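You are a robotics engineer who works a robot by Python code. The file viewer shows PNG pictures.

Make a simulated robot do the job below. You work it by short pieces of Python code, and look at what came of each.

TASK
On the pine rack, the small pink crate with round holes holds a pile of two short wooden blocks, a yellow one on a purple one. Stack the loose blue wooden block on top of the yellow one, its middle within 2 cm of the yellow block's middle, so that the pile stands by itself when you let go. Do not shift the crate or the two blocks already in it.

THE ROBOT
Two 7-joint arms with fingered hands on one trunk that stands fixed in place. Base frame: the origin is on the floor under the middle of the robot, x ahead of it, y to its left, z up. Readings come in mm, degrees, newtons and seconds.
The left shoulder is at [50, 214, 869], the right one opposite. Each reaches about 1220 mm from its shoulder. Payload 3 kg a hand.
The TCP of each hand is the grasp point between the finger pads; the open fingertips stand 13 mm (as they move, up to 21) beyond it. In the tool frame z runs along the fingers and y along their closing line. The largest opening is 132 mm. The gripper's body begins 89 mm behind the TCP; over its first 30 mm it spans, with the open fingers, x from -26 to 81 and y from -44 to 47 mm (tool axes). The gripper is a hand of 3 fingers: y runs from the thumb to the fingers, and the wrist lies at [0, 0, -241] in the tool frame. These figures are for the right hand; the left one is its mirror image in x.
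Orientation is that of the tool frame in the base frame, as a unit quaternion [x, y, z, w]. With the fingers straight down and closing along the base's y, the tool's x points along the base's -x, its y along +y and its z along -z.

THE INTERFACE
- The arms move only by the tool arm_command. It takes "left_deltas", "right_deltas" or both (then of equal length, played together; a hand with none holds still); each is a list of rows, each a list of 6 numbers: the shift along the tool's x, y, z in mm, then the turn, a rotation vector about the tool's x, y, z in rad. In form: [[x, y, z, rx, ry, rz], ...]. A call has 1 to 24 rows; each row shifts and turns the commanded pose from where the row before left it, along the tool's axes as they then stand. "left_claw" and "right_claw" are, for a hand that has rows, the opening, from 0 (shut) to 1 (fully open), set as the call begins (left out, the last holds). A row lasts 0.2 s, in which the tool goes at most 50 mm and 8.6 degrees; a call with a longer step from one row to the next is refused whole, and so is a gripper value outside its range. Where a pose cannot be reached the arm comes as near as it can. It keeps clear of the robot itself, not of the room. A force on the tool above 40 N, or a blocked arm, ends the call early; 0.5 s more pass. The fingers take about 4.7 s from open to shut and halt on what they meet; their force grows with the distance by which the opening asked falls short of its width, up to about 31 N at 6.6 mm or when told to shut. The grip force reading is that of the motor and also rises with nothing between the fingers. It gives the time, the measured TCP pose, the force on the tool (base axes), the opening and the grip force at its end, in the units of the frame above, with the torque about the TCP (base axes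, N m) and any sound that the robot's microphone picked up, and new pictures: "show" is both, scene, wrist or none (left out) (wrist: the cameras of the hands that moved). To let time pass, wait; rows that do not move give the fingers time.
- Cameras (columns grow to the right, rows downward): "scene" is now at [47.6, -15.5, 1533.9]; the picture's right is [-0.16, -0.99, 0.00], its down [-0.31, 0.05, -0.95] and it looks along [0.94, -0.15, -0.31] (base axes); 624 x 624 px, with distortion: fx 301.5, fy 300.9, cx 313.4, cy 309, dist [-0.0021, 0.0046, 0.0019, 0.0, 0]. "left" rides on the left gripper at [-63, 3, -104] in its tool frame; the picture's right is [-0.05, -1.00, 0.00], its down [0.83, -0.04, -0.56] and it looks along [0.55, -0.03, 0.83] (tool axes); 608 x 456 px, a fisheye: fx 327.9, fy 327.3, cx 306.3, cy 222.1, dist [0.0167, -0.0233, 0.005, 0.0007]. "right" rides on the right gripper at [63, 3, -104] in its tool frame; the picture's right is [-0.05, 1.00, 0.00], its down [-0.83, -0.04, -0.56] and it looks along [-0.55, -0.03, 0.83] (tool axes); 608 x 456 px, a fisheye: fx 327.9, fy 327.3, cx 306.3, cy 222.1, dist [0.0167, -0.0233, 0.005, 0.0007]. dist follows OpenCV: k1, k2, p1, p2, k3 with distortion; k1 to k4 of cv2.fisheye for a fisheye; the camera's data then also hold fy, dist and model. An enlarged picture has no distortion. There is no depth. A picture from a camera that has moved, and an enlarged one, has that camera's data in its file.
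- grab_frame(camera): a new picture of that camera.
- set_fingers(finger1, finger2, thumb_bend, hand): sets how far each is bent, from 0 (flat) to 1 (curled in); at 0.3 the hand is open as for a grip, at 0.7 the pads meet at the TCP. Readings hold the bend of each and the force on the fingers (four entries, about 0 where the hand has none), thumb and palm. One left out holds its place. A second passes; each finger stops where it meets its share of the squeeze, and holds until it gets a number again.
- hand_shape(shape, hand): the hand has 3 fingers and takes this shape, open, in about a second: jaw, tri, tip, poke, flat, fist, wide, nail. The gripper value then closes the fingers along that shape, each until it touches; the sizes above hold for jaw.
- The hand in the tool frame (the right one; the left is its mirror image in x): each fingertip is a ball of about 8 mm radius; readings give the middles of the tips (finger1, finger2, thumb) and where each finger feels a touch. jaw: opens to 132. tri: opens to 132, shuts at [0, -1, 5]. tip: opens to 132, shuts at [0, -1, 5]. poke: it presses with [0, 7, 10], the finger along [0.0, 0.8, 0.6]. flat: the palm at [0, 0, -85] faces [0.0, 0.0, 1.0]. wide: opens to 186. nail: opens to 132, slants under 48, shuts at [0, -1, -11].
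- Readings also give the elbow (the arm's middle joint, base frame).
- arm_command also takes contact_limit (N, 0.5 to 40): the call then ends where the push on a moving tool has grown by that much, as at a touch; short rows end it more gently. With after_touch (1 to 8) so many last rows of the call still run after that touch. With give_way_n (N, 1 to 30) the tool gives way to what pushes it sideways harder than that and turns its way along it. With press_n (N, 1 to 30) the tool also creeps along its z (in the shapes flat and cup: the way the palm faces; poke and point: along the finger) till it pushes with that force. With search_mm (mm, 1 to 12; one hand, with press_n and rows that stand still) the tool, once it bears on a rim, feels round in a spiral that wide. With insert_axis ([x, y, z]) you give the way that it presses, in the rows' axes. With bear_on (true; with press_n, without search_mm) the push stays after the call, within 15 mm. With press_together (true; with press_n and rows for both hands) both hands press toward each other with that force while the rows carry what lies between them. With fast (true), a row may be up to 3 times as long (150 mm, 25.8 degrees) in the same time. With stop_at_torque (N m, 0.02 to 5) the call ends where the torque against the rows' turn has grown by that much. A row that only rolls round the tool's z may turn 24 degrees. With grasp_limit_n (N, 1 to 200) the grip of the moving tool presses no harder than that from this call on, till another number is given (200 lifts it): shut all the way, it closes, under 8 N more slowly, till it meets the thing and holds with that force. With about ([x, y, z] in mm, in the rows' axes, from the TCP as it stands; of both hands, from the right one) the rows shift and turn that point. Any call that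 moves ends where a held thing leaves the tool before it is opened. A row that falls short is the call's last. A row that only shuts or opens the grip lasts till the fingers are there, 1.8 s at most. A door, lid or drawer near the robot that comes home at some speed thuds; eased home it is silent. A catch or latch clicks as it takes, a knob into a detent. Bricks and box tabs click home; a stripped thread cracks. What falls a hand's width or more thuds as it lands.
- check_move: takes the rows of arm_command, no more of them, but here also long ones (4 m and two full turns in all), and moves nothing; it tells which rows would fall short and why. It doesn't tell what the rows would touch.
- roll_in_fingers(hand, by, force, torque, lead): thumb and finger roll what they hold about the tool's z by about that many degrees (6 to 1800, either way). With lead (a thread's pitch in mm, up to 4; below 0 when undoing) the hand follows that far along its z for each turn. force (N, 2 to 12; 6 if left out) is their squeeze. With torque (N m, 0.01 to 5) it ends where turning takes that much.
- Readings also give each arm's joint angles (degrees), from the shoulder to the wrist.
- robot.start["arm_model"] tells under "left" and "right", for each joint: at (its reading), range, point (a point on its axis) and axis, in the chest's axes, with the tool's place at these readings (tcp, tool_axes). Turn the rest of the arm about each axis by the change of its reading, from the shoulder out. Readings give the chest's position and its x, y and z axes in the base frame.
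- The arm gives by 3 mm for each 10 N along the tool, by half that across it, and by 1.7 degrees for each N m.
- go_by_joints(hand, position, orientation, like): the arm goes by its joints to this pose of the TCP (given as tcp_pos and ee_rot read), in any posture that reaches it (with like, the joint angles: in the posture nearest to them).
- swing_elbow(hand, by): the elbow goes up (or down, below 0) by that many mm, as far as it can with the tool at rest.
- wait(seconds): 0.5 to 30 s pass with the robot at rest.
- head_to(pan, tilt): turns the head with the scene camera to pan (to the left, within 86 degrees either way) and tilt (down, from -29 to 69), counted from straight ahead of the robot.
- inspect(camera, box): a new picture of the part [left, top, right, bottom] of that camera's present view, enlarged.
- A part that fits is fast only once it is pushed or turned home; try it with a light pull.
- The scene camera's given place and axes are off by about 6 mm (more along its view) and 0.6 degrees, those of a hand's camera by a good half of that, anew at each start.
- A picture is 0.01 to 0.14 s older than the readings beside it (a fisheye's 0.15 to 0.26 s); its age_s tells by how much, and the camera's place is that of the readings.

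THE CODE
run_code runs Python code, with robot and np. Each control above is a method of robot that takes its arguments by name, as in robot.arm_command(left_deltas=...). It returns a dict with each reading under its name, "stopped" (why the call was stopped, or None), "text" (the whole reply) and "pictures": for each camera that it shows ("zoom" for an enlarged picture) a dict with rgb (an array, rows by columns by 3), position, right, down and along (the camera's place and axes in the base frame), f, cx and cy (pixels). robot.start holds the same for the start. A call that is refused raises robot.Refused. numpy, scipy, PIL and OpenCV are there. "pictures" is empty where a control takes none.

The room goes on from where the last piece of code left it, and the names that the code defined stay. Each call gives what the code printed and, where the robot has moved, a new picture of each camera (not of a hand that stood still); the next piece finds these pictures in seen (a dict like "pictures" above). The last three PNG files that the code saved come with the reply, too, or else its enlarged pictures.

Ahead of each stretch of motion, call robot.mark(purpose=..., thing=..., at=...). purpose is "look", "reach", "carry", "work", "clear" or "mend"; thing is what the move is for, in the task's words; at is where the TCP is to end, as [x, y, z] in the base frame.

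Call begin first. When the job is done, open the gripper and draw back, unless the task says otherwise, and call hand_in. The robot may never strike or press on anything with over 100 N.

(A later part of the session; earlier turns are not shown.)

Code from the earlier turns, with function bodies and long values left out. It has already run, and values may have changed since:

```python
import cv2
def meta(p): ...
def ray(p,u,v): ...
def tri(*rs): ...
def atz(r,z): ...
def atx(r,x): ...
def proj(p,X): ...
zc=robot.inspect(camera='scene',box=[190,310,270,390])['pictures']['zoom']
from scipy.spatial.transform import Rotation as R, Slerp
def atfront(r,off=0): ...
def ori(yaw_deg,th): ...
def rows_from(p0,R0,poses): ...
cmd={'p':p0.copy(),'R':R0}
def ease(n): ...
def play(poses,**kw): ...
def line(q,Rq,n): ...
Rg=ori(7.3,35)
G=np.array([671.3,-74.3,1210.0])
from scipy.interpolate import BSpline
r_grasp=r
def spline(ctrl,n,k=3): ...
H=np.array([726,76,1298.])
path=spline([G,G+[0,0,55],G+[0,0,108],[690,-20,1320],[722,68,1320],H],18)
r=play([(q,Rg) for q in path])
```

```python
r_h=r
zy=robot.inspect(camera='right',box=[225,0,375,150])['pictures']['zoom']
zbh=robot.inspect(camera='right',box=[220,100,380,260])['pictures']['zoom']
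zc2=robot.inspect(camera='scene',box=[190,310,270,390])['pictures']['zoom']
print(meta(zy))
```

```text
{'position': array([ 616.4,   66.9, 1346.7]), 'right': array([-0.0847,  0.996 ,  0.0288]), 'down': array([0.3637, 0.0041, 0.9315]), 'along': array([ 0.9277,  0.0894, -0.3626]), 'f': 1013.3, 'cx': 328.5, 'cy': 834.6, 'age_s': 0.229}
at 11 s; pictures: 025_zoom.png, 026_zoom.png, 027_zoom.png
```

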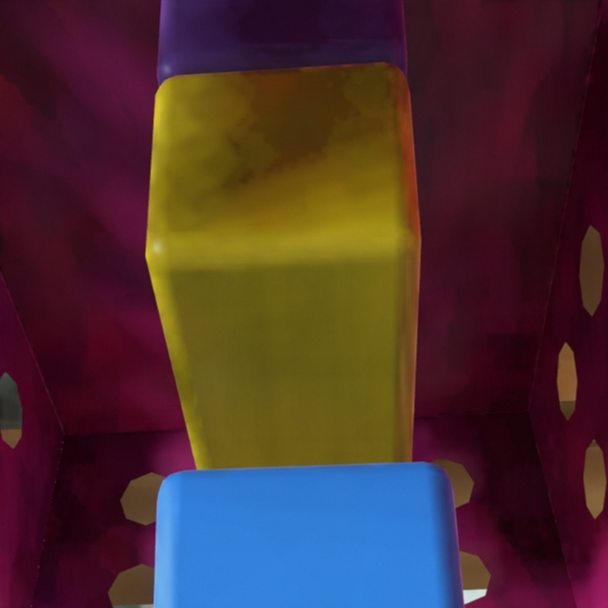

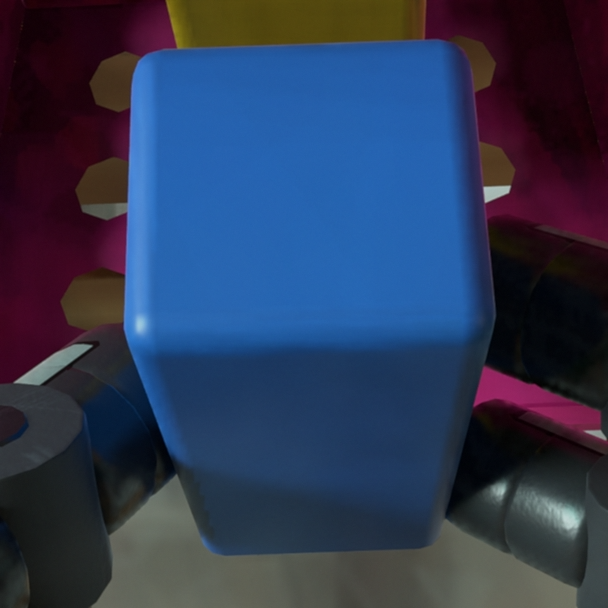

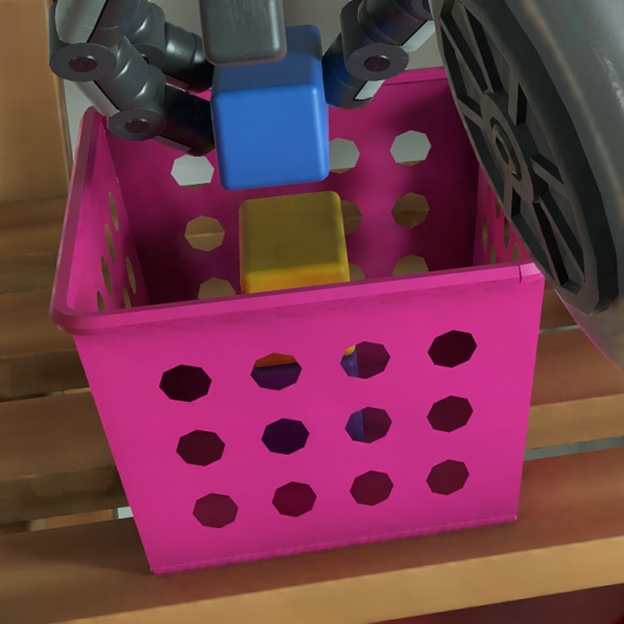

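```python
yl=tri(ray(zy,422,238),ray(zc2,241,274));yr=tri(ray(zy,145,255),ray(zc2,348,263))
bl=tri(ray(zy,452,460),ray(zc2,220,192));br=tri(ray(zy,157,472),ray(zc2,331,180))
print(yl,yr,np.linalg.norm(yl[0]-yr[0]));print(bl,br,np.linalg.norm(bl[0]-br[0]))
btl=tri(ray(zbh,496,322),ray(zc2,212,95));btr=tri(ray(zbh,123,335),ray(zc2,327,85))
print(btl,btr)
print('shift',(yl[0]+yr[0]-bl[0]-br[0])/2)
zt_=(yl[0][2]+yr[0][2])/2
for a,b in [((145,255),(197,468)),((422,238),(413,460))]:
    d=atz(ray(zy,*b),zt_)-atz(ray(zy,*a),zt_);print('yellow yaw',np.degrees(np.arctan2(d[1],d[0])))
zt_=(btl[0][2]+btr[0][2])/2
for a,b in [((123,335),(203,545)),((496,322),(441,535))]:
    d=atz(ray(zbh,*b),zt_)-atz(ray(zbh,*a),zt_);print('blue yaw',np.degrees(np.arctan2(d[1],d[0])))
```

```text
(array([ 696.8,   90.6, 1243.1]), [3.3, 3.3]) (array([ 696.8,   59.9, 1246. ]), [3.6, 3.6]) 30.83666648650597
(array([ 709.3,   95.6, 1263.6]), [3.9, 3.9]) (array([ 699. ,   62.4, 1272.5]), [4.4, 4.4]) 35.882307618100604
(array([ 731.4,  100.1, 1285.2]), [2.9, 2.9]) (array([ 687.4,   61.7, 1306.4]), [3.2, 3.2])
shift [ -7.35  -3.75 -23.5 ]
yellow yaw 7.750036422919282
yellow yaw 7.7356054486178465
blue yaw 5.613226697216468
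blue yaw 5.513053229205579
at 11 s; pictures: none, as the robot has not moved
```

```python
def edge(p,a,b,w=30.2):
    z0=1250;A=atz(ray(p,*a),z0);B=atz(ray(p,*b),z0);o=np.array(p['position'])
    s=w/np.linalg.norm(A-B);return o+((A+B)/2-o)*s
Yt=edge(zy,(422,238),(145,255));Yb=edge(zy,(406,60),(157,78))
Bt=edge(zbh,(496,322),(123,335));Bb=edge(zbh,(469,37),(133,50))
print(Yt,Yb,Bt,Bb)
def dv(a): return np.array([np.cos(np.radians(a)),np.sin(np.radians(a)),0])
Yc=Yt+29.5*dv(7.7);Bc=Bt+29.5*dv(5.6)
print(Yc,Bc,Yc-Bc+[0,0,30])
for dz in (0,):
    ys=(atz(ray(zc2,241,274),1244)+atz(ray(zc2,348,263),1244))/2
    zb_=1211.5+r_h['right_tcp_pos'][2]-r_grasp['right_tcp_pos'][2]
    bs=(atz(ray(zc2,212,95),zb_)+atz(ray(zc2,327,85),zb_))/2
    print('scene',ys,bs,ys-bs)
```

```text
[ 695.9065468    71.5464865  1246.85216784] [ 696.96875498   71.70704336 1215.75884694] [ 699.80789516   73.69277595 1302.01554869] [ 699.60911517   73.57189261 1273.38499829]
[ 725.1405512    75.49907897 1246.85216784] [ 729.16710346   76.57147149 1302.01554869] [ -4.02655226  -1.07239252 -25.16338084]
scene [ 696.5   78.6 1244. ] [ 699.4   81.1 1298.7] [ -2.9  -2.5 -54.7]
at 11 s; pictures: none, as the robot has not moved
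```

```python
Rp=ori(9.2,35)
T=np.array([722.4,74.5,1272.5])
robot.mark(purpose='carry',thing='blue wooden block',at=[float(a) for a in T])
sl=Slerp([0,1],R.concatenate([Rg,Rp]))
A=T+[0,0,4]
poses=[(H+(A-H)*s,sl(s)) for s in (0.17,0.4,0.63,0.85,1.0)]+[(T+[0,0,d],Rp) for d in (2.3,1.2,0.3,-0.6,-1.5,-2.4,-3.3)]
r=play(poses,contact_limit=2.0)
```

```text
clock: 13.2
right_tcp_pos: [722.3, 74.4, 1273.4]
right_ee_rot: [-0.077, 0.95, 0.024, 0.3]
right_contact_force: [0.1, 0.2, 1.6]
right_wrist_torque: [0.03, -0.02, -0.04]
right_gripper_width: 25.7
right_gripper_force: 14.7
right_shape: jaw
right_bend: [0.62, 0.62, 0.63]
right_finger forces: [6.5, 7.6, 0.0, 0.0, 13.7, 0.0]
right_fingertips: [[12.2, 21.4, 4.6], [-11.7, 20.5, 4.7], [0.0, -19.5, 3.6]]
right_touch: [[11.8, 16.4, 4.9], [-11.0, 15.5, 5.6], [0.7, -14.0, 3.9]]
right_joint angles: [-10.9, 10.7, -8.6, 6.8, 5.6, 28.3, -73.2]
right_elbow: [341.1, -58.1, 1437.7]
right joints allow a turn about the tool's z of: [240.0, -110.0]
chest position: [0.1, -0.5, 953.9]
chest axes: [[1.0, 0.0, 0.0], [0.0, 1.0, 0.0], [0.0, 0.0, 1.0]]
head pan, tilt: [-9.0, 18.1]
stopped in row 10 (right hand): the force on the tool changed by as much as was asked; the commanded pose now lies on the row's line, as far along as the tool got stopped in row 10 (right hand): the force on the tool changed by as much as was asked; the commanded pose now lies on the row's line, as far along as the tool got
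at 13 s; pictures: scene, right
```

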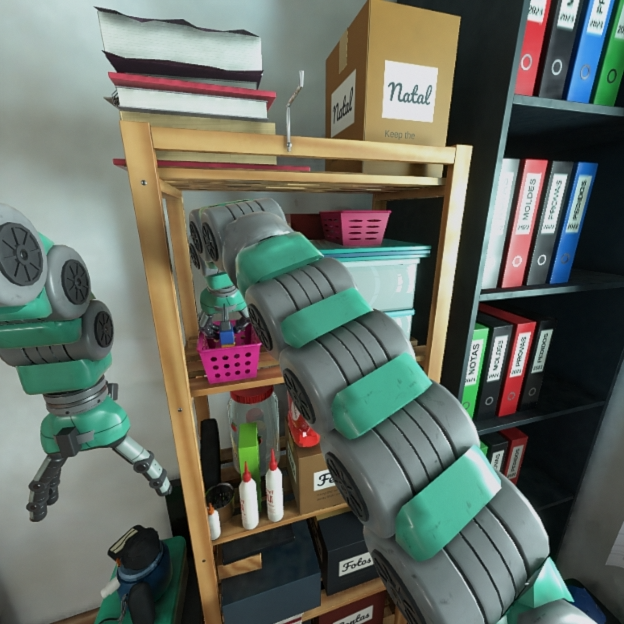

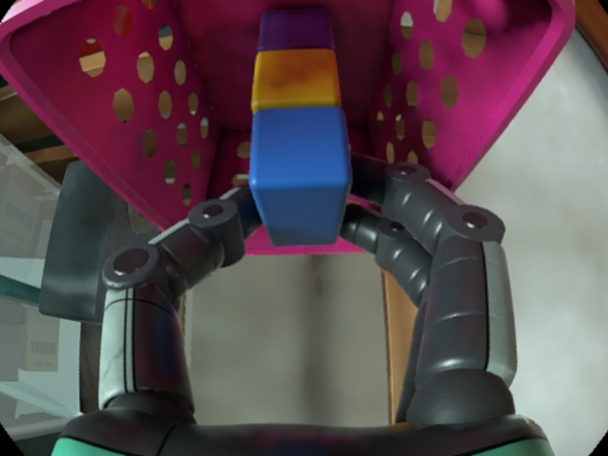

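```python
zs1=robot.inspect(camera='right',box=[225,30,375,180])['pictures']['zoom']
zs2=robot.inspect(camera='scene',box=[190,310,270,390])['pictures']['zoom']
print(edge(zs1,(0,300),(300,300)))
w=seen['right']
for uv in [(457,188),(520,105),(560,40)]: print('rim',atz(ray(w,*uv),1268))
```

```text
[ 701.14754717   56.35773585 1239.79358491]
rim [ 713.  136. 1268.]
rim [ 661.6  128.6 1268. ]
rim [ 637.1  124.1 1268. ]
at 13 s; pictures: 030_zoom.png, 031_zoom.png
```

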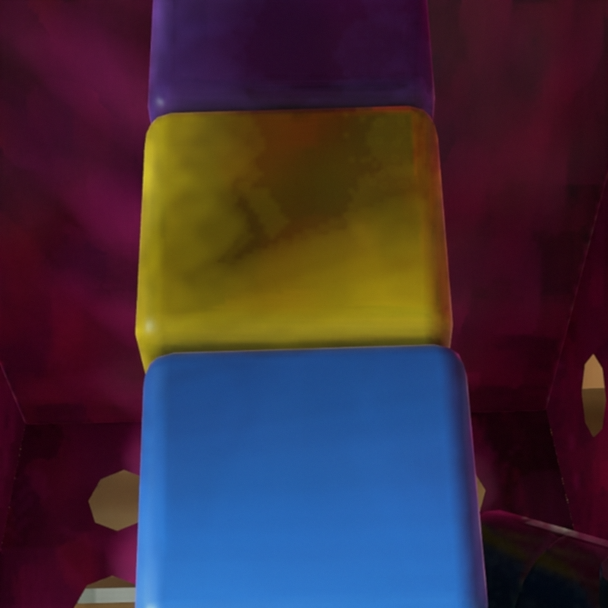

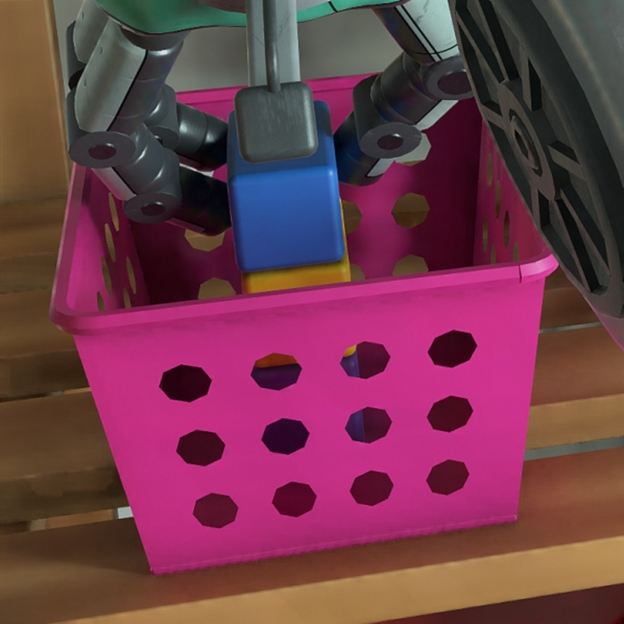

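```python
E=np.array([565,-20,1325.])
robot.mark(purpose='clear',thing='blue wooden block',at=[float(a) for a in E])
C=cmd['p'].copy();Rc=cmd['R']
r=play([(C,Rc)],right_claw=0.36)
if not r['stopped'] and r['right_gripper_width']>42 and max(r['right_finger forces'])<1:
    back=-Rc.apply([0,0,1])
    path=spline([C,C+25*back,C+60*back,[615,55,1325],E],13)
    print(path.round(0))
    r=play([(q,Rc) for q in path])
    zf=robot.inspect(camera='scene',box=[190,310,270,390])['pictures']['zoom']
```

```text
clock: 14.6
right_tcp_pos: [722.3, 74.3, 1273.2]
right_ee_rot: [-0.077, 0.95, 0.024, 0.3]
right_contact_force: [-0.8, -0.3, -0.1]
right_mean force: [0.05, 0.21, 0.41]
right_wrist_torque: [0.05, -0.02, -0.01]
right_gripper_width: 45.8
right_gripper_force: 0.1
right_shape: jaw
right_bend: [0.56, 0.55, 0.56]
right_finger forces: [0.0, 0.0, 0.0, 0.0, 0.0, 0.0]
right_fingertips: [[12.2, 30.7, 5.7], [-12.5, 32.2, 6.6], [0.3, -31.9, 3.8]]
right_joint angles: [-10.9, 10.7, -8.6, 6.8, 5.6, 28.3, -73.2]
right_elbow: [341.1, -58.1, 1437.7]
right joints allow a turn about the tool's z of: [240.0, -110.0]
chest position: [0.1, -0.5, 953.9]
chest axes: [[1.0, 0.0, 0.0], [0.0, 1.0, 0.0], [0.0, 0.0, 1.0]]
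head pan, tilt: [-9.0, 18.1] None
[[ 721.   74. 1276.]
 [ 715.   73. 1283.]
 [ 707.   72. 1295.]
 [ 693.   69. 1307.]
 [ 673.   66. 1317.]
 [ 649.   60. 1321.]
 [ 627.   48. 1324.]
 [ 608.   32. 1324.]
 [ 592.   16. 1325.]
 [ 580.    2. 1325.]
 [ 572.  -10. 1325.]
 [ 567.  -17. 1325.]
 [ 565.  -20. 1325.]]
clock: 17.5
right_tcp_pos: [564.8, -20.5, 1325.2]
right_ee_rot: [-0.075, 0.95, 0.023, 0.301]
right_contact_force: [-1.4, -0.4, 0.4]
right_wrist_torque: [0.03, 0.0, -0.01]
right_gripper_width: 46.4
right_gripper_force: 0.1
right_shape: jaw
right_bend: [0.56, 0.55, 0.56]
right_finger forces: [0.1, 0.0, 0.0, 0.0, 0.1, 0.0]
right_fingertips: [[12.2, 30.7, 5.7], [-12.5, 32.2, 6.6], [0.0, -33.6, 3.6]]
right_joint angles: [-13.6, 0.7, -5.9, 16.2, 7.0, 26.0, -80.7]
right_elbow: [169.7, -123.2, 1506.3]
right joints allow a turn about the tool's z of: [270.0, -100.0]
chest position: [0.1, -0.5, 953.9]
chest axes: [[1.0, 0.0, 0.0], [0.0, 1.0, 0.0], [0.0, 0.0, 1.0]]
head pan, tilt: [-9.0, 18.1] None
at 18 s; pictures: scene, right, 034_zoom.png
```

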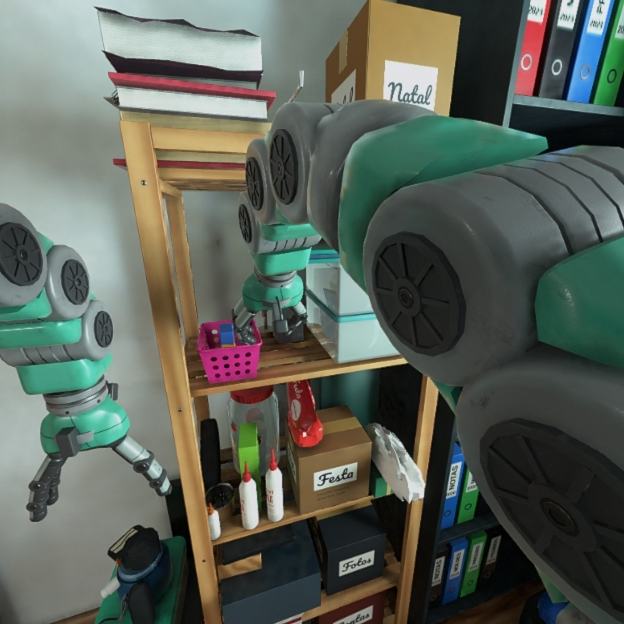

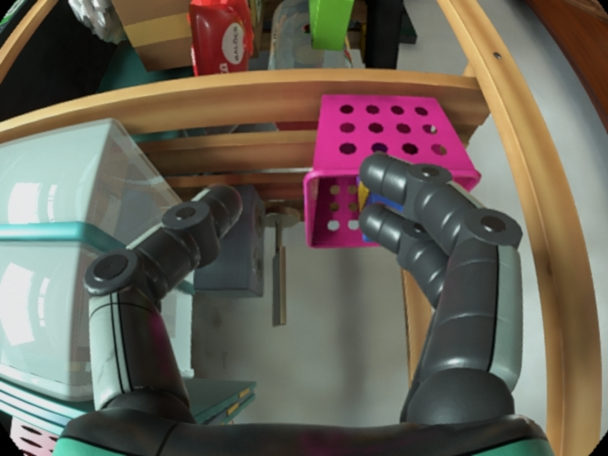

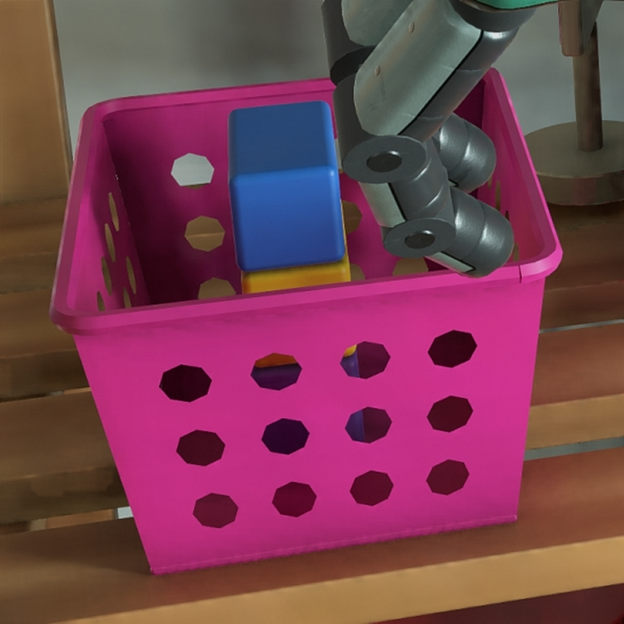

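```python
yc=np.mean([atz(ray(zc,*uv),1244) for uv in [(238,200),(340,190),(348,262),(241,273)]],0)
bc=np.mean([atz(ray(zf,*uv),1274) for uv in [(229,108),(331,99),(340,168),(229,178)]],0)
print(yc,bc,np.linalg.norm((bc-yc)[:2]))
a=cv2.cvtColor(zc['rgb'],cv2.COLOR_RGB2GRAY)[330:600,80:560].astype(np.float32);b=cv2.cvtColor(zf['rgb'],cv2.COLOR_RGB2GRAY)[330:600,80:560].astype(np.float32)
print('crate shift px',cv2.phaseCorrelate(a,b))
```

```text
[ 725.175   82.475 1244.   ] [ 725.95   82.75 1274.  ] 0.8223442101700091
crate shift px ((0.06050225920881758, 0.04552310536504933), 0.8188980982627397)
at 18 s; pictures: none, as the robot has not moved
```

Request:
hand_in()

```text
Handed in.
```

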